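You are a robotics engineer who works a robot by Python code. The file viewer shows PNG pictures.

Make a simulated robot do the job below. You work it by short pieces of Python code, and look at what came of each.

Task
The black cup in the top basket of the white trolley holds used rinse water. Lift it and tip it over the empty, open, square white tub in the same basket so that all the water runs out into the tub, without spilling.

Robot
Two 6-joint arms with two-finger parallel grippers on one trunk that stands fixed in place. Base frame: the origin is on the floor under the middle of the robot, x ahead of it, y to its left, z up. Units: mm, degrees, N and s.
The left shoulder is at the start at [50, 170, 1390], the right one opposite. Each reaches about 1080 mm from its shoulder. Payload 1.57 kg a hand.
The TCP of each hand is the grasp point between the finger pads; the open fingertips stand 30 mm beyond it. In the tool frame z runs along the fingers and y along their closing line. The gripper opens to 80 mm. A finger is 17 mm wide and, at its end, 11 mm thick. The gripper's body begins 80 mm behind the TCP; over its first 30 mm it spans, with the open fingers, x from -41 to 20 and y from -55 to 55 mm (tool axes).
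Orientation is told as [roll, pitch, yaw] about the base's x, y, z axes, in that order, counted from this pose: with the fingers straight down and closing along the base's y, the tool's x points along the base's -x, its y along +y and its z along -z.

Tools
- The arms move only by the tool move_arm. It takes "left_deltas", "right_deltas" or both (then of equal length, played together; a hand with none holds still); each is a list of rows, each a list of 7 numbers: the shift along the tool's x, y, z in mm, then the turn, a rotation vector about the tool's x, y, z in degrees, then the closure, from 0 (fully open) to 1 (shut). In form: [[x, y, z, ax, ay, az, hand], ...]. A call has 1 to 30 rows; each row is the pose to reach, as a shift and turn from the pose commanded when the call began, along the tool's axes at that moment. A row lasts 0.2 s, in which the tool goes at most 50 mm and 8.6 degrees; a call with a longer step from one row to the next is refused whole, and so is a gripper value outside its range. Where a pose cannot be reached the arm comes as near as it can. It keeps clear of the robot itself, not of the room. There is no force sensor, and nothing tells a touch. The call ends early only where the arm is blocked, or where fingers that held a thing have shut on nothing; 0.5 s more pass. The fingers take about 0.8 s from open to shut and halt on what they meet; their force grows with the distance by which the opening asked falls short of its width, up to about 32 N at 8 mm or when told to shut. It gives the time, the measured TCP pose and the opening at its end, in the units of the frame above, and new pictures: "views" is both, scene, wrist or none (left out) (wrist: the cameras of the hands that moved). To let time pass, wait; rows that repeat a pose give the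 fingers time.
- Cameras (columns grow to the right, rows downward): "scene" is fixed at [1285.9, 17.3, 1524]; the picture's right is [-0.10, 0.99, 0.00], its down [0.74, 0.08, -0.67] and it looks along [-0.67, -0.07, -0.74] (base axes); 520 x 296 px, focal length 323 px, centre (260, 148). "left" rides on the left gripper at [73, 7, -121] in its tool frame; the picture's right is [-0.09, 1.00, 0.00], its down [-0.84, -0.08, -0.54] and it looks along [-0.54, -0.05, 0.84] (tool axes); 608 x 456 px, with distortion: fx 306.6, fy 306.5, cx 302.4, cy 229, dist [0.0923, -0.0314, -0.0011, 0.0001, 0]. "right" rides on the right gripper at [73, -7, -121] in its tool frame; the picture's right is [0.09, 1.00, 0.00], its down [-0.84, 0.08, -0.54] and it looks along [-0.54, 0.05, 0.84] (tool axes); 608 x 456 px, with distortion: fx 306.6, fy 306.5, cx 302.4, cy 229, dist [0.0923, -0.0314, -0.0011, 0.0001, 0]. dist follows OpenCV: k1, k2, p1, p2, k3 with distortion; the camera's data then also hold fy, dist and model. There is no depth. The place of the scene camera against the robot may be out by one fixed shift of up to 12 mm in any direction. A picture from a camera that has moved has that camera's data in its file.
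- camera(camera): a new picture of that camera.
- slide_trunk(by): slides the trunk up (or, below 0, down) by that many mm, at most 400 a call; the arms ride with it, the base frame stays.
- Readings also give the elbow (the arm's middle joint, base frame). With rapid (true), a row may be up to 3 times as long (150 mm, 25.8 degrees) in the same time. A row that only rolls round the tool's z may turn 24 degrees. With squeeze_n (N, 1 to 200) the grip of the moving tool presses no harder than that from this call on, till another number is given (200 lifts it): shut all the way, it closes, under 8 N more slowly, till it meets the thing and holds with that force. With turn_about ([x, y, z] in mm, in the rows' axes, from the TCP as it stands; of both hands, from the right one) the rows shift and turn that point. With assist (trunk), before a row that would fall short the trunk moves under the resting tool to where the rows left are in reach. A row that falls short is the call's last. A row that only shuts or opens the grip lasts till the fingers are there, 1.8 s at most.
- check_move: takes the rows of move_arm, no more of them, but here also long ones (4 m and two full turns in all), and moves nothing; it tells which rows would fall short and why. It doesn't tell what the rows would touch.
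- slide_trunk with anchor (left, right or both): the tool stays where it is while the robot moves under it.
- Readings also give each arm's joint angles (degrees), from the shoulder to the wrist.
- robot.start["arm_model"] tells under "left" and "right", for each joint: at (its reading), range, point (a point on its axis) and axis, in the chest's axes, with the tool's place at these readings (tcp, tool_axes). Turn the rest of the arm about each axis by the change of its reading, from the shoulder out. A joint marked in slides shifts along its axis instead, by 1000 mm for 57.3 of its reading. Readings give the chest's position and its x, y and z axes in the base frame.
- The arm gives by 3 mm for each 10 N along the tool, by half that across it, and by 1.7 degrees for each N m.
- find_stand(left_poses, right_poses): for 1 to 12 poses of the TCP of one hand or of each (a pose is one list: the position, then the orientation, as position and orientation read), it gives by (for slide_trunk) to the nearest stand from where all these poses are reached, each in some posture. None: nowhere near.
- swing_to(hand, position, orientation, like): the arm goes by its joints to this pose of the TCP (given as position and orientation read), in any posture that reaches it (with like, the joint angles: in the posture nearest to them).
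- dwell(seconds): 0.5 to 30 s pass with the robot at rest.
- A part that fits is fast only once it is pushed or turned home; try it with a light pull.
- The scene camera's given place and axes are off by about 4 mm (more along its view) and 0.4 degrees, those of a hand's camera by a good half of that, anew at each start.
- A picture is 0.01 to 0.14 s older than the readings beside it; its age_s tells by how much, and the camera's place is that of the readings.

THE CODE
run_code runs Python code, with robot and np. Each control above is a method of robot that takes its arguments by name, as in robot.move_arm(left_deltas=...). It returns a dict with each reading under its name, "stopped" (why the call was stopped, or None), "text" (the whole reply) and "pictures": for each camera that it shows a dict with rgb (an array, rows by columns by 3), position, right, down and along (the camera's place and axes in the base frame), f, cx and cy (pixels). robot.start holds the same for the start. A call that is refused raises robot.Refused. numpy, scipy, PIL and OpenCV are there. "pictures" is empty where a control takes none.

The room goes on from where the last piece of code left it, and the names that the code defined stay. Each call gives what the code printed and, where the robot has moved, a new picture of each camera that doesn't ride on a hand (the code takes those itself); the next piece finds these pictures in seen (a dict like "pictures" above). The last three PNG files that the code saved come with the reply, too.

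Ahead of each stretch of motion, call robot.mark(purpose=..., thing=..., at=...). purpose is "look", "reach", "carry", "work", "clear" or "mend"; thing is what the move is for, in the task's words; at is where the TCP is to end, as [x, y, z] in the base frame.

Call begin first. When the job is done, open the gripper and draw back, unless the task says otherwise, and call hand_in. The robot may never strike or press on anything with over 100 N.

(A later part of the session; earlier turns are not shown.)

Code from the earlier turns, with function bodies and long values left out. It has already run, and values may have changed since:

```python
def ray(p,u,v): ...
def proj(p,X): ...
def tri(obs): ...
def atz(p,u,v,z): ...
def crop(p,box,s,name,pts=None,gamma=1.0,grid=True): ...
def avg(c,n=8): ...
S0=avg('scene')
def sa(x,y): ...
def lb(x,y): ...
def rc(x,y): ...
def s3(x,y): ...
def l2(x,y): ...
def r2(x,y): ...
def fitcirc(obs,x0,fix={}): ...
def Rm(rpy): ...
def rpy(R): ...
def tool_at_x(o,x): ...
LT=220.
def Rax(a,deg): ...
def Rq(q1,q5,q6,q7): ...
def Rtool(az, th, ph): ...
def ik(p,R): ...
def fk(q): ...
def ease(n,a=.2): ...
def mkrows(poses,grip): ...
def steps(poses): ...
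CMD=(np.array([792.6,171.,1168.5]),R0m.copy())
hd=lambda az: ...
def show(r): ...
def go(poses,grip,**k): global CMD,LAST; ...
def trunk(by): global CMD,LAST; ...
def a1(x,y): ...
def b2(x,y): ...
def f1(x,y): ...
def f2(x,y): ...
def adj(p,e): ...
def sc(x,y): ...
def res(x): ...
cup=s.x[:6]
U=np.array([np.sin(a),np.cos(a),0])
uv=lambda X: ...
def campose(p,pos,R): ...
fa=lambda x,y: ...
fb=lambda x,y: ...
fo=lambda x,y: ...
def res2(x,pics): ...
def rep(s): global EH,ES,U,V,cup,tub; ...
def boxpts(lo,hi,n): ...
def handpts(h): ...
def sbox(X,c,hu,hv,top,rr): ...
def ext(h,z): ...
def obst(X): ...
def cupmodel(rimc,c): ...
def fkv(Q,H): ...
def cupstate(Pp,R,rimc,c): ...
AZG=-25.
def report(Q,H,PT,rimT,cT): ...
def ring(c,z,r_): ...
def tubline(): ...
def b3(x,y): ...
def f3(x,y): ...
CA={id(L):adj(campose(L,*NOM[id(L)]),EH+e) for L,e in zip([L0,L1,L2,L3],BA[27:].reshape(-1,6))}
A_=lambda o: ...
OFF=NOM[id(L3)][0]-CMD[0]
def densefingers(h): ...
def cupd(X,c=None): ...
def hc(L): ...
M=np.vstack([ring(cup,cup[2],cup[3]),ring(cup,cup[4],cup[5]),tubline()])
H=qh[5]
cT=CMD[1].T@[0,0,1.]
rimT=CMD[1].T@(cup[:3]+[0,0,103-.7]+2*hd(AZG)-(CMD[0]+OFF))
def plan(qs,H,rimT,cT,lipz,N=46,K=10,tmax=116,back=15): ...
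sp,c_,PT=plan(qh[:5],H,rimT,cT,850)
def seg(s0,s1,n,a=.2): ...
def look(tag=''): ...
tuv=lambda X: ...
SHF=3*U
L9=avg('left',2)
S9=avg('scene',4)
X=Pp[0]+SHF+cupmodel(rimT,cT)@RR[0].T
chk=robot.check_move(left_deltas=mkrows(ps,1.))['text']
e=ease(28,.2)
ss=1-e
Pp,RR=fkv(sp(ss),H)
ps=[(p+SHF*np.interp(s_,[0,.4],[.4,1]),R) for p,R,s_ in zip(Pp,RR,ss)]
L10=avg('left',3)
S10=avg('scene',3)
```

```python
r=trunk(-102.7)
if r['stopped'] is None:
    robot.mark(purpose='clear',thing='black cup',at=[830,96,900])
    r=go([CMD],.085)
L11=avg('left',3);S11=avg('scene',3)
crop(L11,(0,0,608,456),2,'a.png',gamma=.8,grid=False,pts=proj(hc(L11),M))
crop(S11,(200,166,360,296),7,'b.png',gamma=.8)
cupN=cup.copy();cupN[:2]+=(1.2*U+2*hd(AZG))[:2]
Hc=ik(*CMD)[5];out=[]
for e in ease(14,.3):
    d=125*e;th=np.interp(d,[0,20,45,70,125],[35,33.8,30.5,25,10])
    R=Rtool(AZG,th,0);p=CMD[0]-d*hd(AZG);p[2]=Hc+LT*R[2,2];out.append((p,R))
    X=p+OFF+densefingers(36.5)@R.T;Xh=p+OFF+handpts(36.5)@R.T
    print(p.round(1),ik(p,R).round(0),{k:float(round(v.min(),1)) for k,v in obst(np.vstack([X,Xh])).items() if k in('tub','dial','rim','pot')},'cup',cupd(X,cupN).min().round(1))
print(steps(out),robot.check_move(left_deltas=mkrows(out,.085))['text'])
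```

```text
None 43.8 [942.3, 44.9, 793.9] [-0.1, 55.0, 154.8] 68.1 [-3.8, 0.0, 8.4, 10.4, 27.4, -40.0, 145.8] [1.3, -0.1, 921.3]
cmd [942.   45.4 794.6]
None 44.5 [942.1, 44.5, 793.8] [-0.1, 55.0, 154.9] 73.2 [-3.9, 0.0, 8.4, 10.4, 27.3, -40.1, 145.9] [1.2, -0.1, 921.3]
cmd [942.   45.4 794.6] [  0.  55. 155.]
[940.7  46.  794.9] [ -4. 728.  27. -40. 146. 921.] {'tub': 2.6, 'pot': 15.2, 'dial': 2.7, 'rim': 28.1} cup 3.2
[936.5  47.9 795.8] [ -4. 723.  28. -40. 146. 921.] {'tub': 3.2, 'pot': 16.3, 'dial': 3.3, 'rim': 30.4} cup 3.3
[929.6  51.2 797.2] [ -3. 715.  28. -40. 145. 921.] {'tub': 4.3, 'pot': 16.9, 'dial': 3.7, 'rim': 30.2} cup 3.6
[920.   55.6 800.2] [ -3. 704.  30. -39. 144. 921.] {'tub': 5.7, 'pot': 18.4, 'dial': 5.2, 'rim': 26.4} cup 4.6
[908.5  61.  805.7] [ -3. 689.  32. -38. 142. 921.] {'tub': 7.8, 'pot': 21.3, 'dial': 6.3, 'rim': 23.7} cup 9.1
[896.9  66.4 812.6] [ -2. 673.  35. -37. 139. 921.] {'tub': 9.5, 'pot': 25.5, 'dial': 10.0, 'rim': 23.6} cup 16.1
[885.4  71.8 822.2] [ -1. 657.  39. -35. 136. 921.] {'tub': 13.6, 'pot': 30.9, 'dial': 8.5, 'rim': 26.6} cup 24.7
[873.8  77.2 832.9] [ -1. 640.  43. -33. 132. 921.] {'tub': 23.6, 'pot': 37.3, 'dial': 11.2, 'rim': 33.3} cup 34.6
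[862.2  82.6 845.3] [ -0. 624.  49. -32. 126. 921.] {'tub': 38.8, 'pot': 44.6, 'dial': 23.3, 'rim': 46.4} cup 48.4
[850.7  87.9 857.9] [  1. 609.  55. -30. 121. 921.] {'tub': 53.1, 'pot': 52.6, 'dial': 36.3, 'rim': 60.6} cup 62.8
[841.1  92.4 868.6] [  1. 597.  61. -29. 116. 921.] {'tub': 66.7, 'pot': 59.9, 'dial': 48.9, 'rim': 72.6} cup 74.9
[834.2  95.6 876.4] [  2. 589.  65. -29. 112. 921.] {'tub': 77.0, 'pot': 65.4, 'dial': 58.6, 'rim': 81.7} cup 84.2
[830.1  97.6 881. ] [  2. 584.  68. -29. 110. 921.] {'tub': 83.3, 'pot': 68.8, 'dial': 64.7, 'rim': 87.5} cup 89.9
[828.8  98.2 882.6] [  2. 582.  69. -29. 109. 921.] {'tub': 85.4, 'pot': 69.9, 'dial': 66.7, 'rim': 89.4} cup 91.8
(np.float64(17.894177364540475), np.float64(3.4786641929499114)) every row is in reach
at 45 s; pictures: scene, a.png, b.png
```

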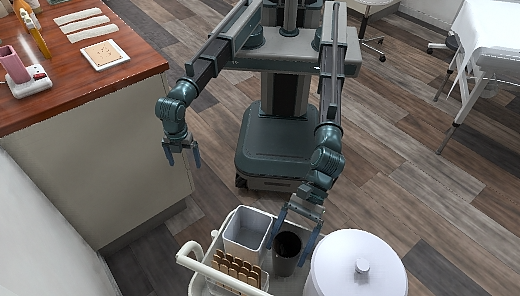

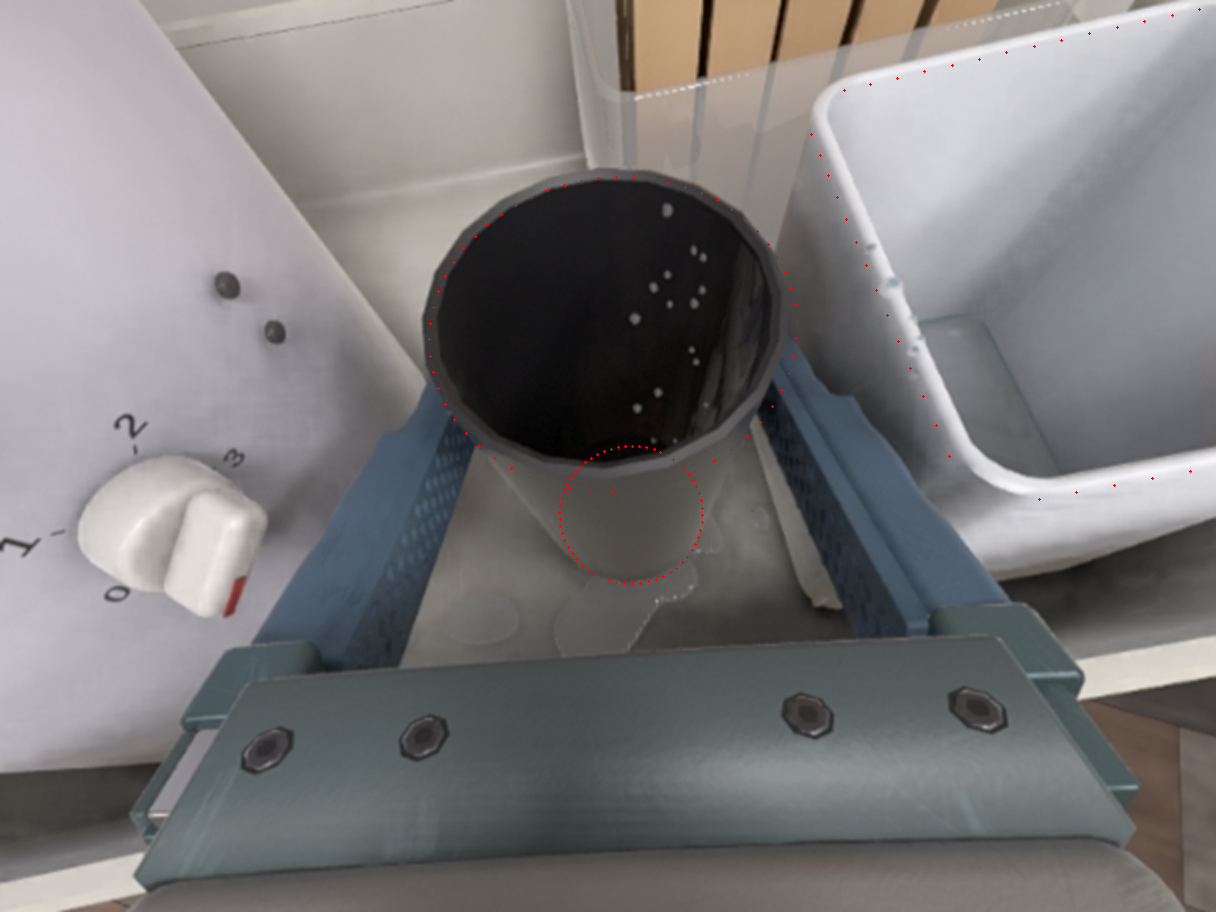

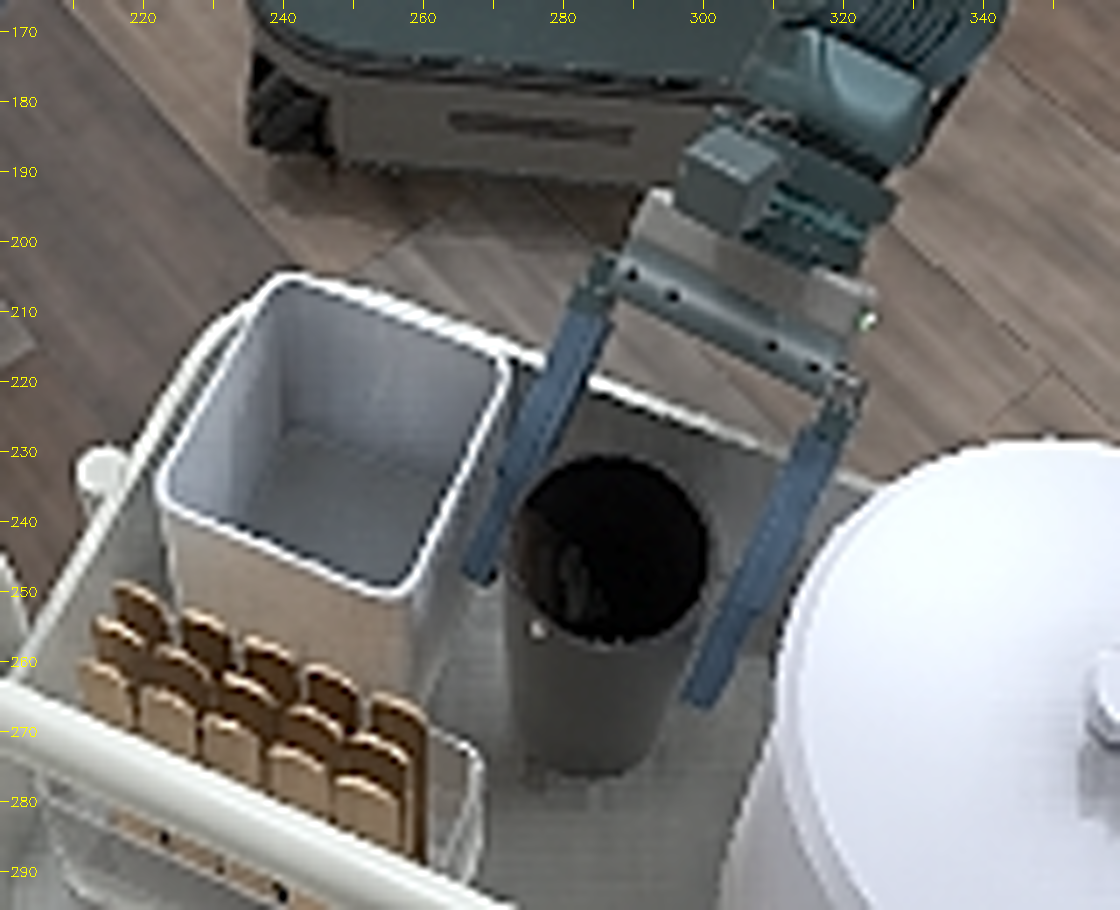

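```python
robot.mark(purpose='clear',thing='black cup',at=[829,98,883])
r=go(out,np.r_[[.085]*9,[0.]*5])
L12=avg('left',4);S12=avg('scene',4)
crop(L12,(0,0,608,456),2,'a.png',gamma=.8,grid=False,pts=proj(hc(L12),M))
crop(S12,(200,196,340,296),10,'b.png',gamma=.7)
```

```text
None 47.8 [828.9, 97.6, 882.1] [-0.3, 80.0, 154.8] 79.8 [1.9, 0.0, 4.2, 6.2, 68.8, -28.5, 108.8] [1.0, 0.0, 921.3]
cmd [828.8  98.2 882.6] [  0.  80. 155.]
at 48 s; pictures: scene, a.png, b.png
```

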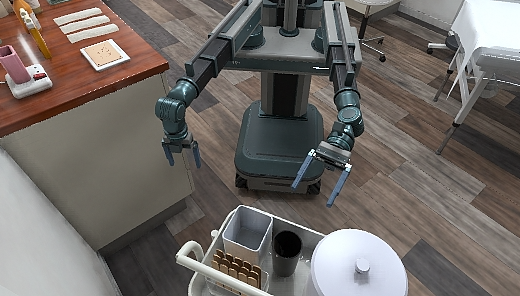

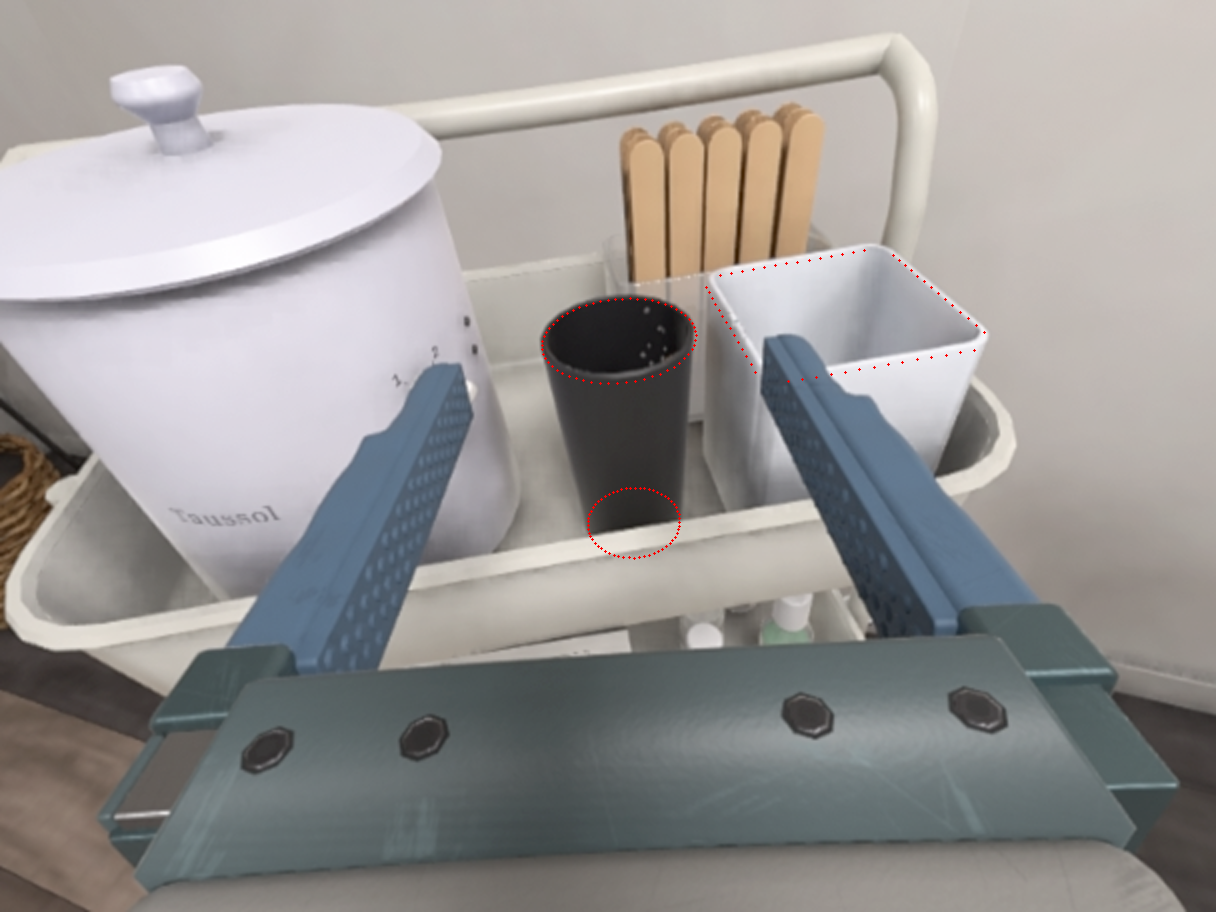

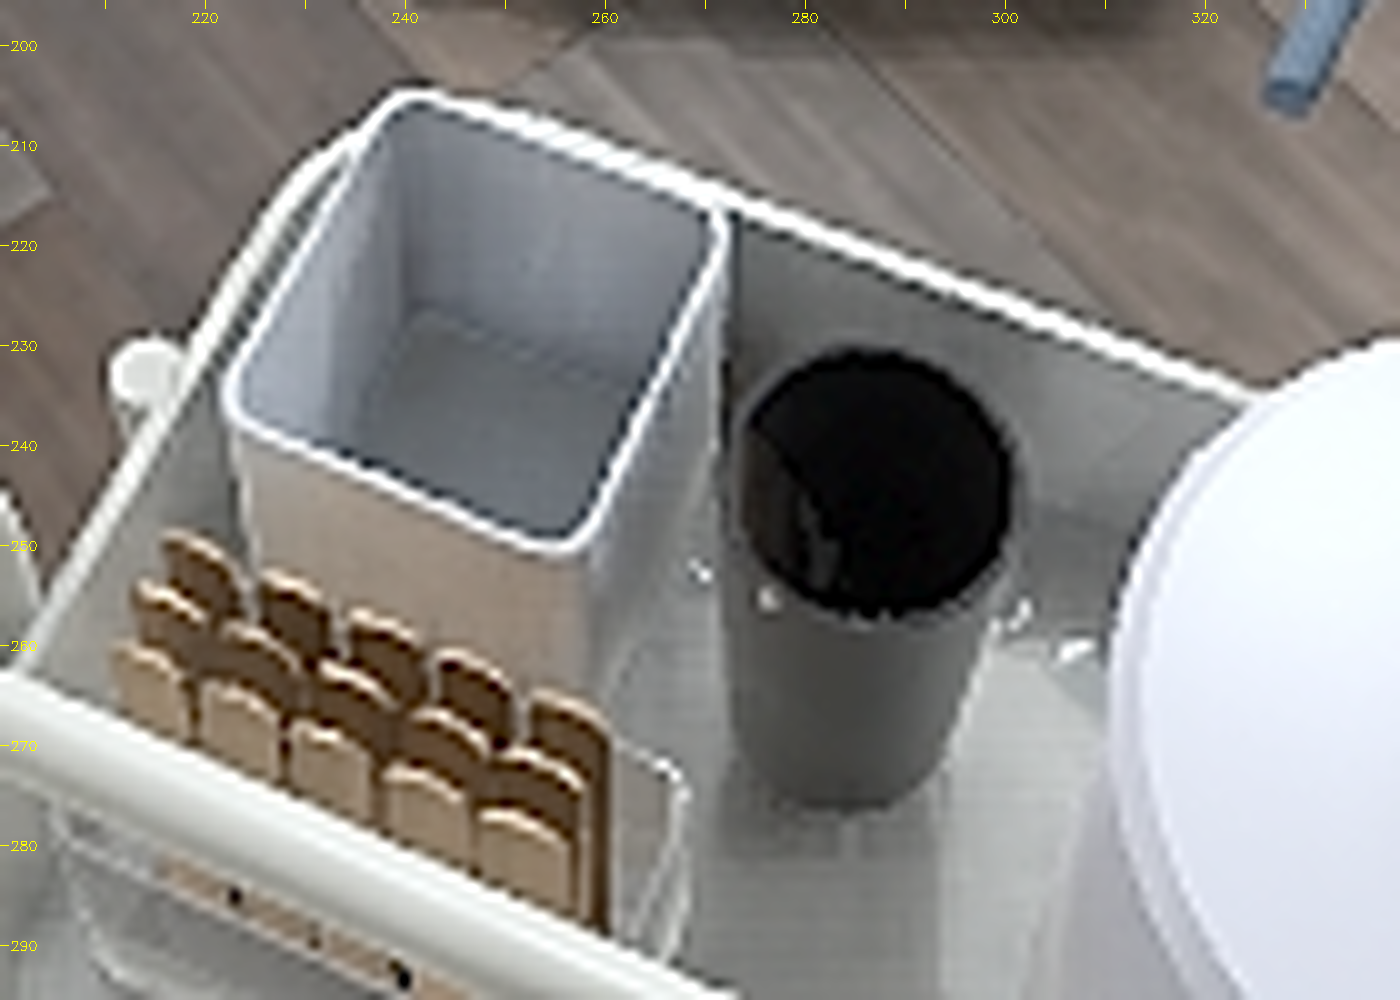

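Request:
hand_in()

```text
Handed in.
```

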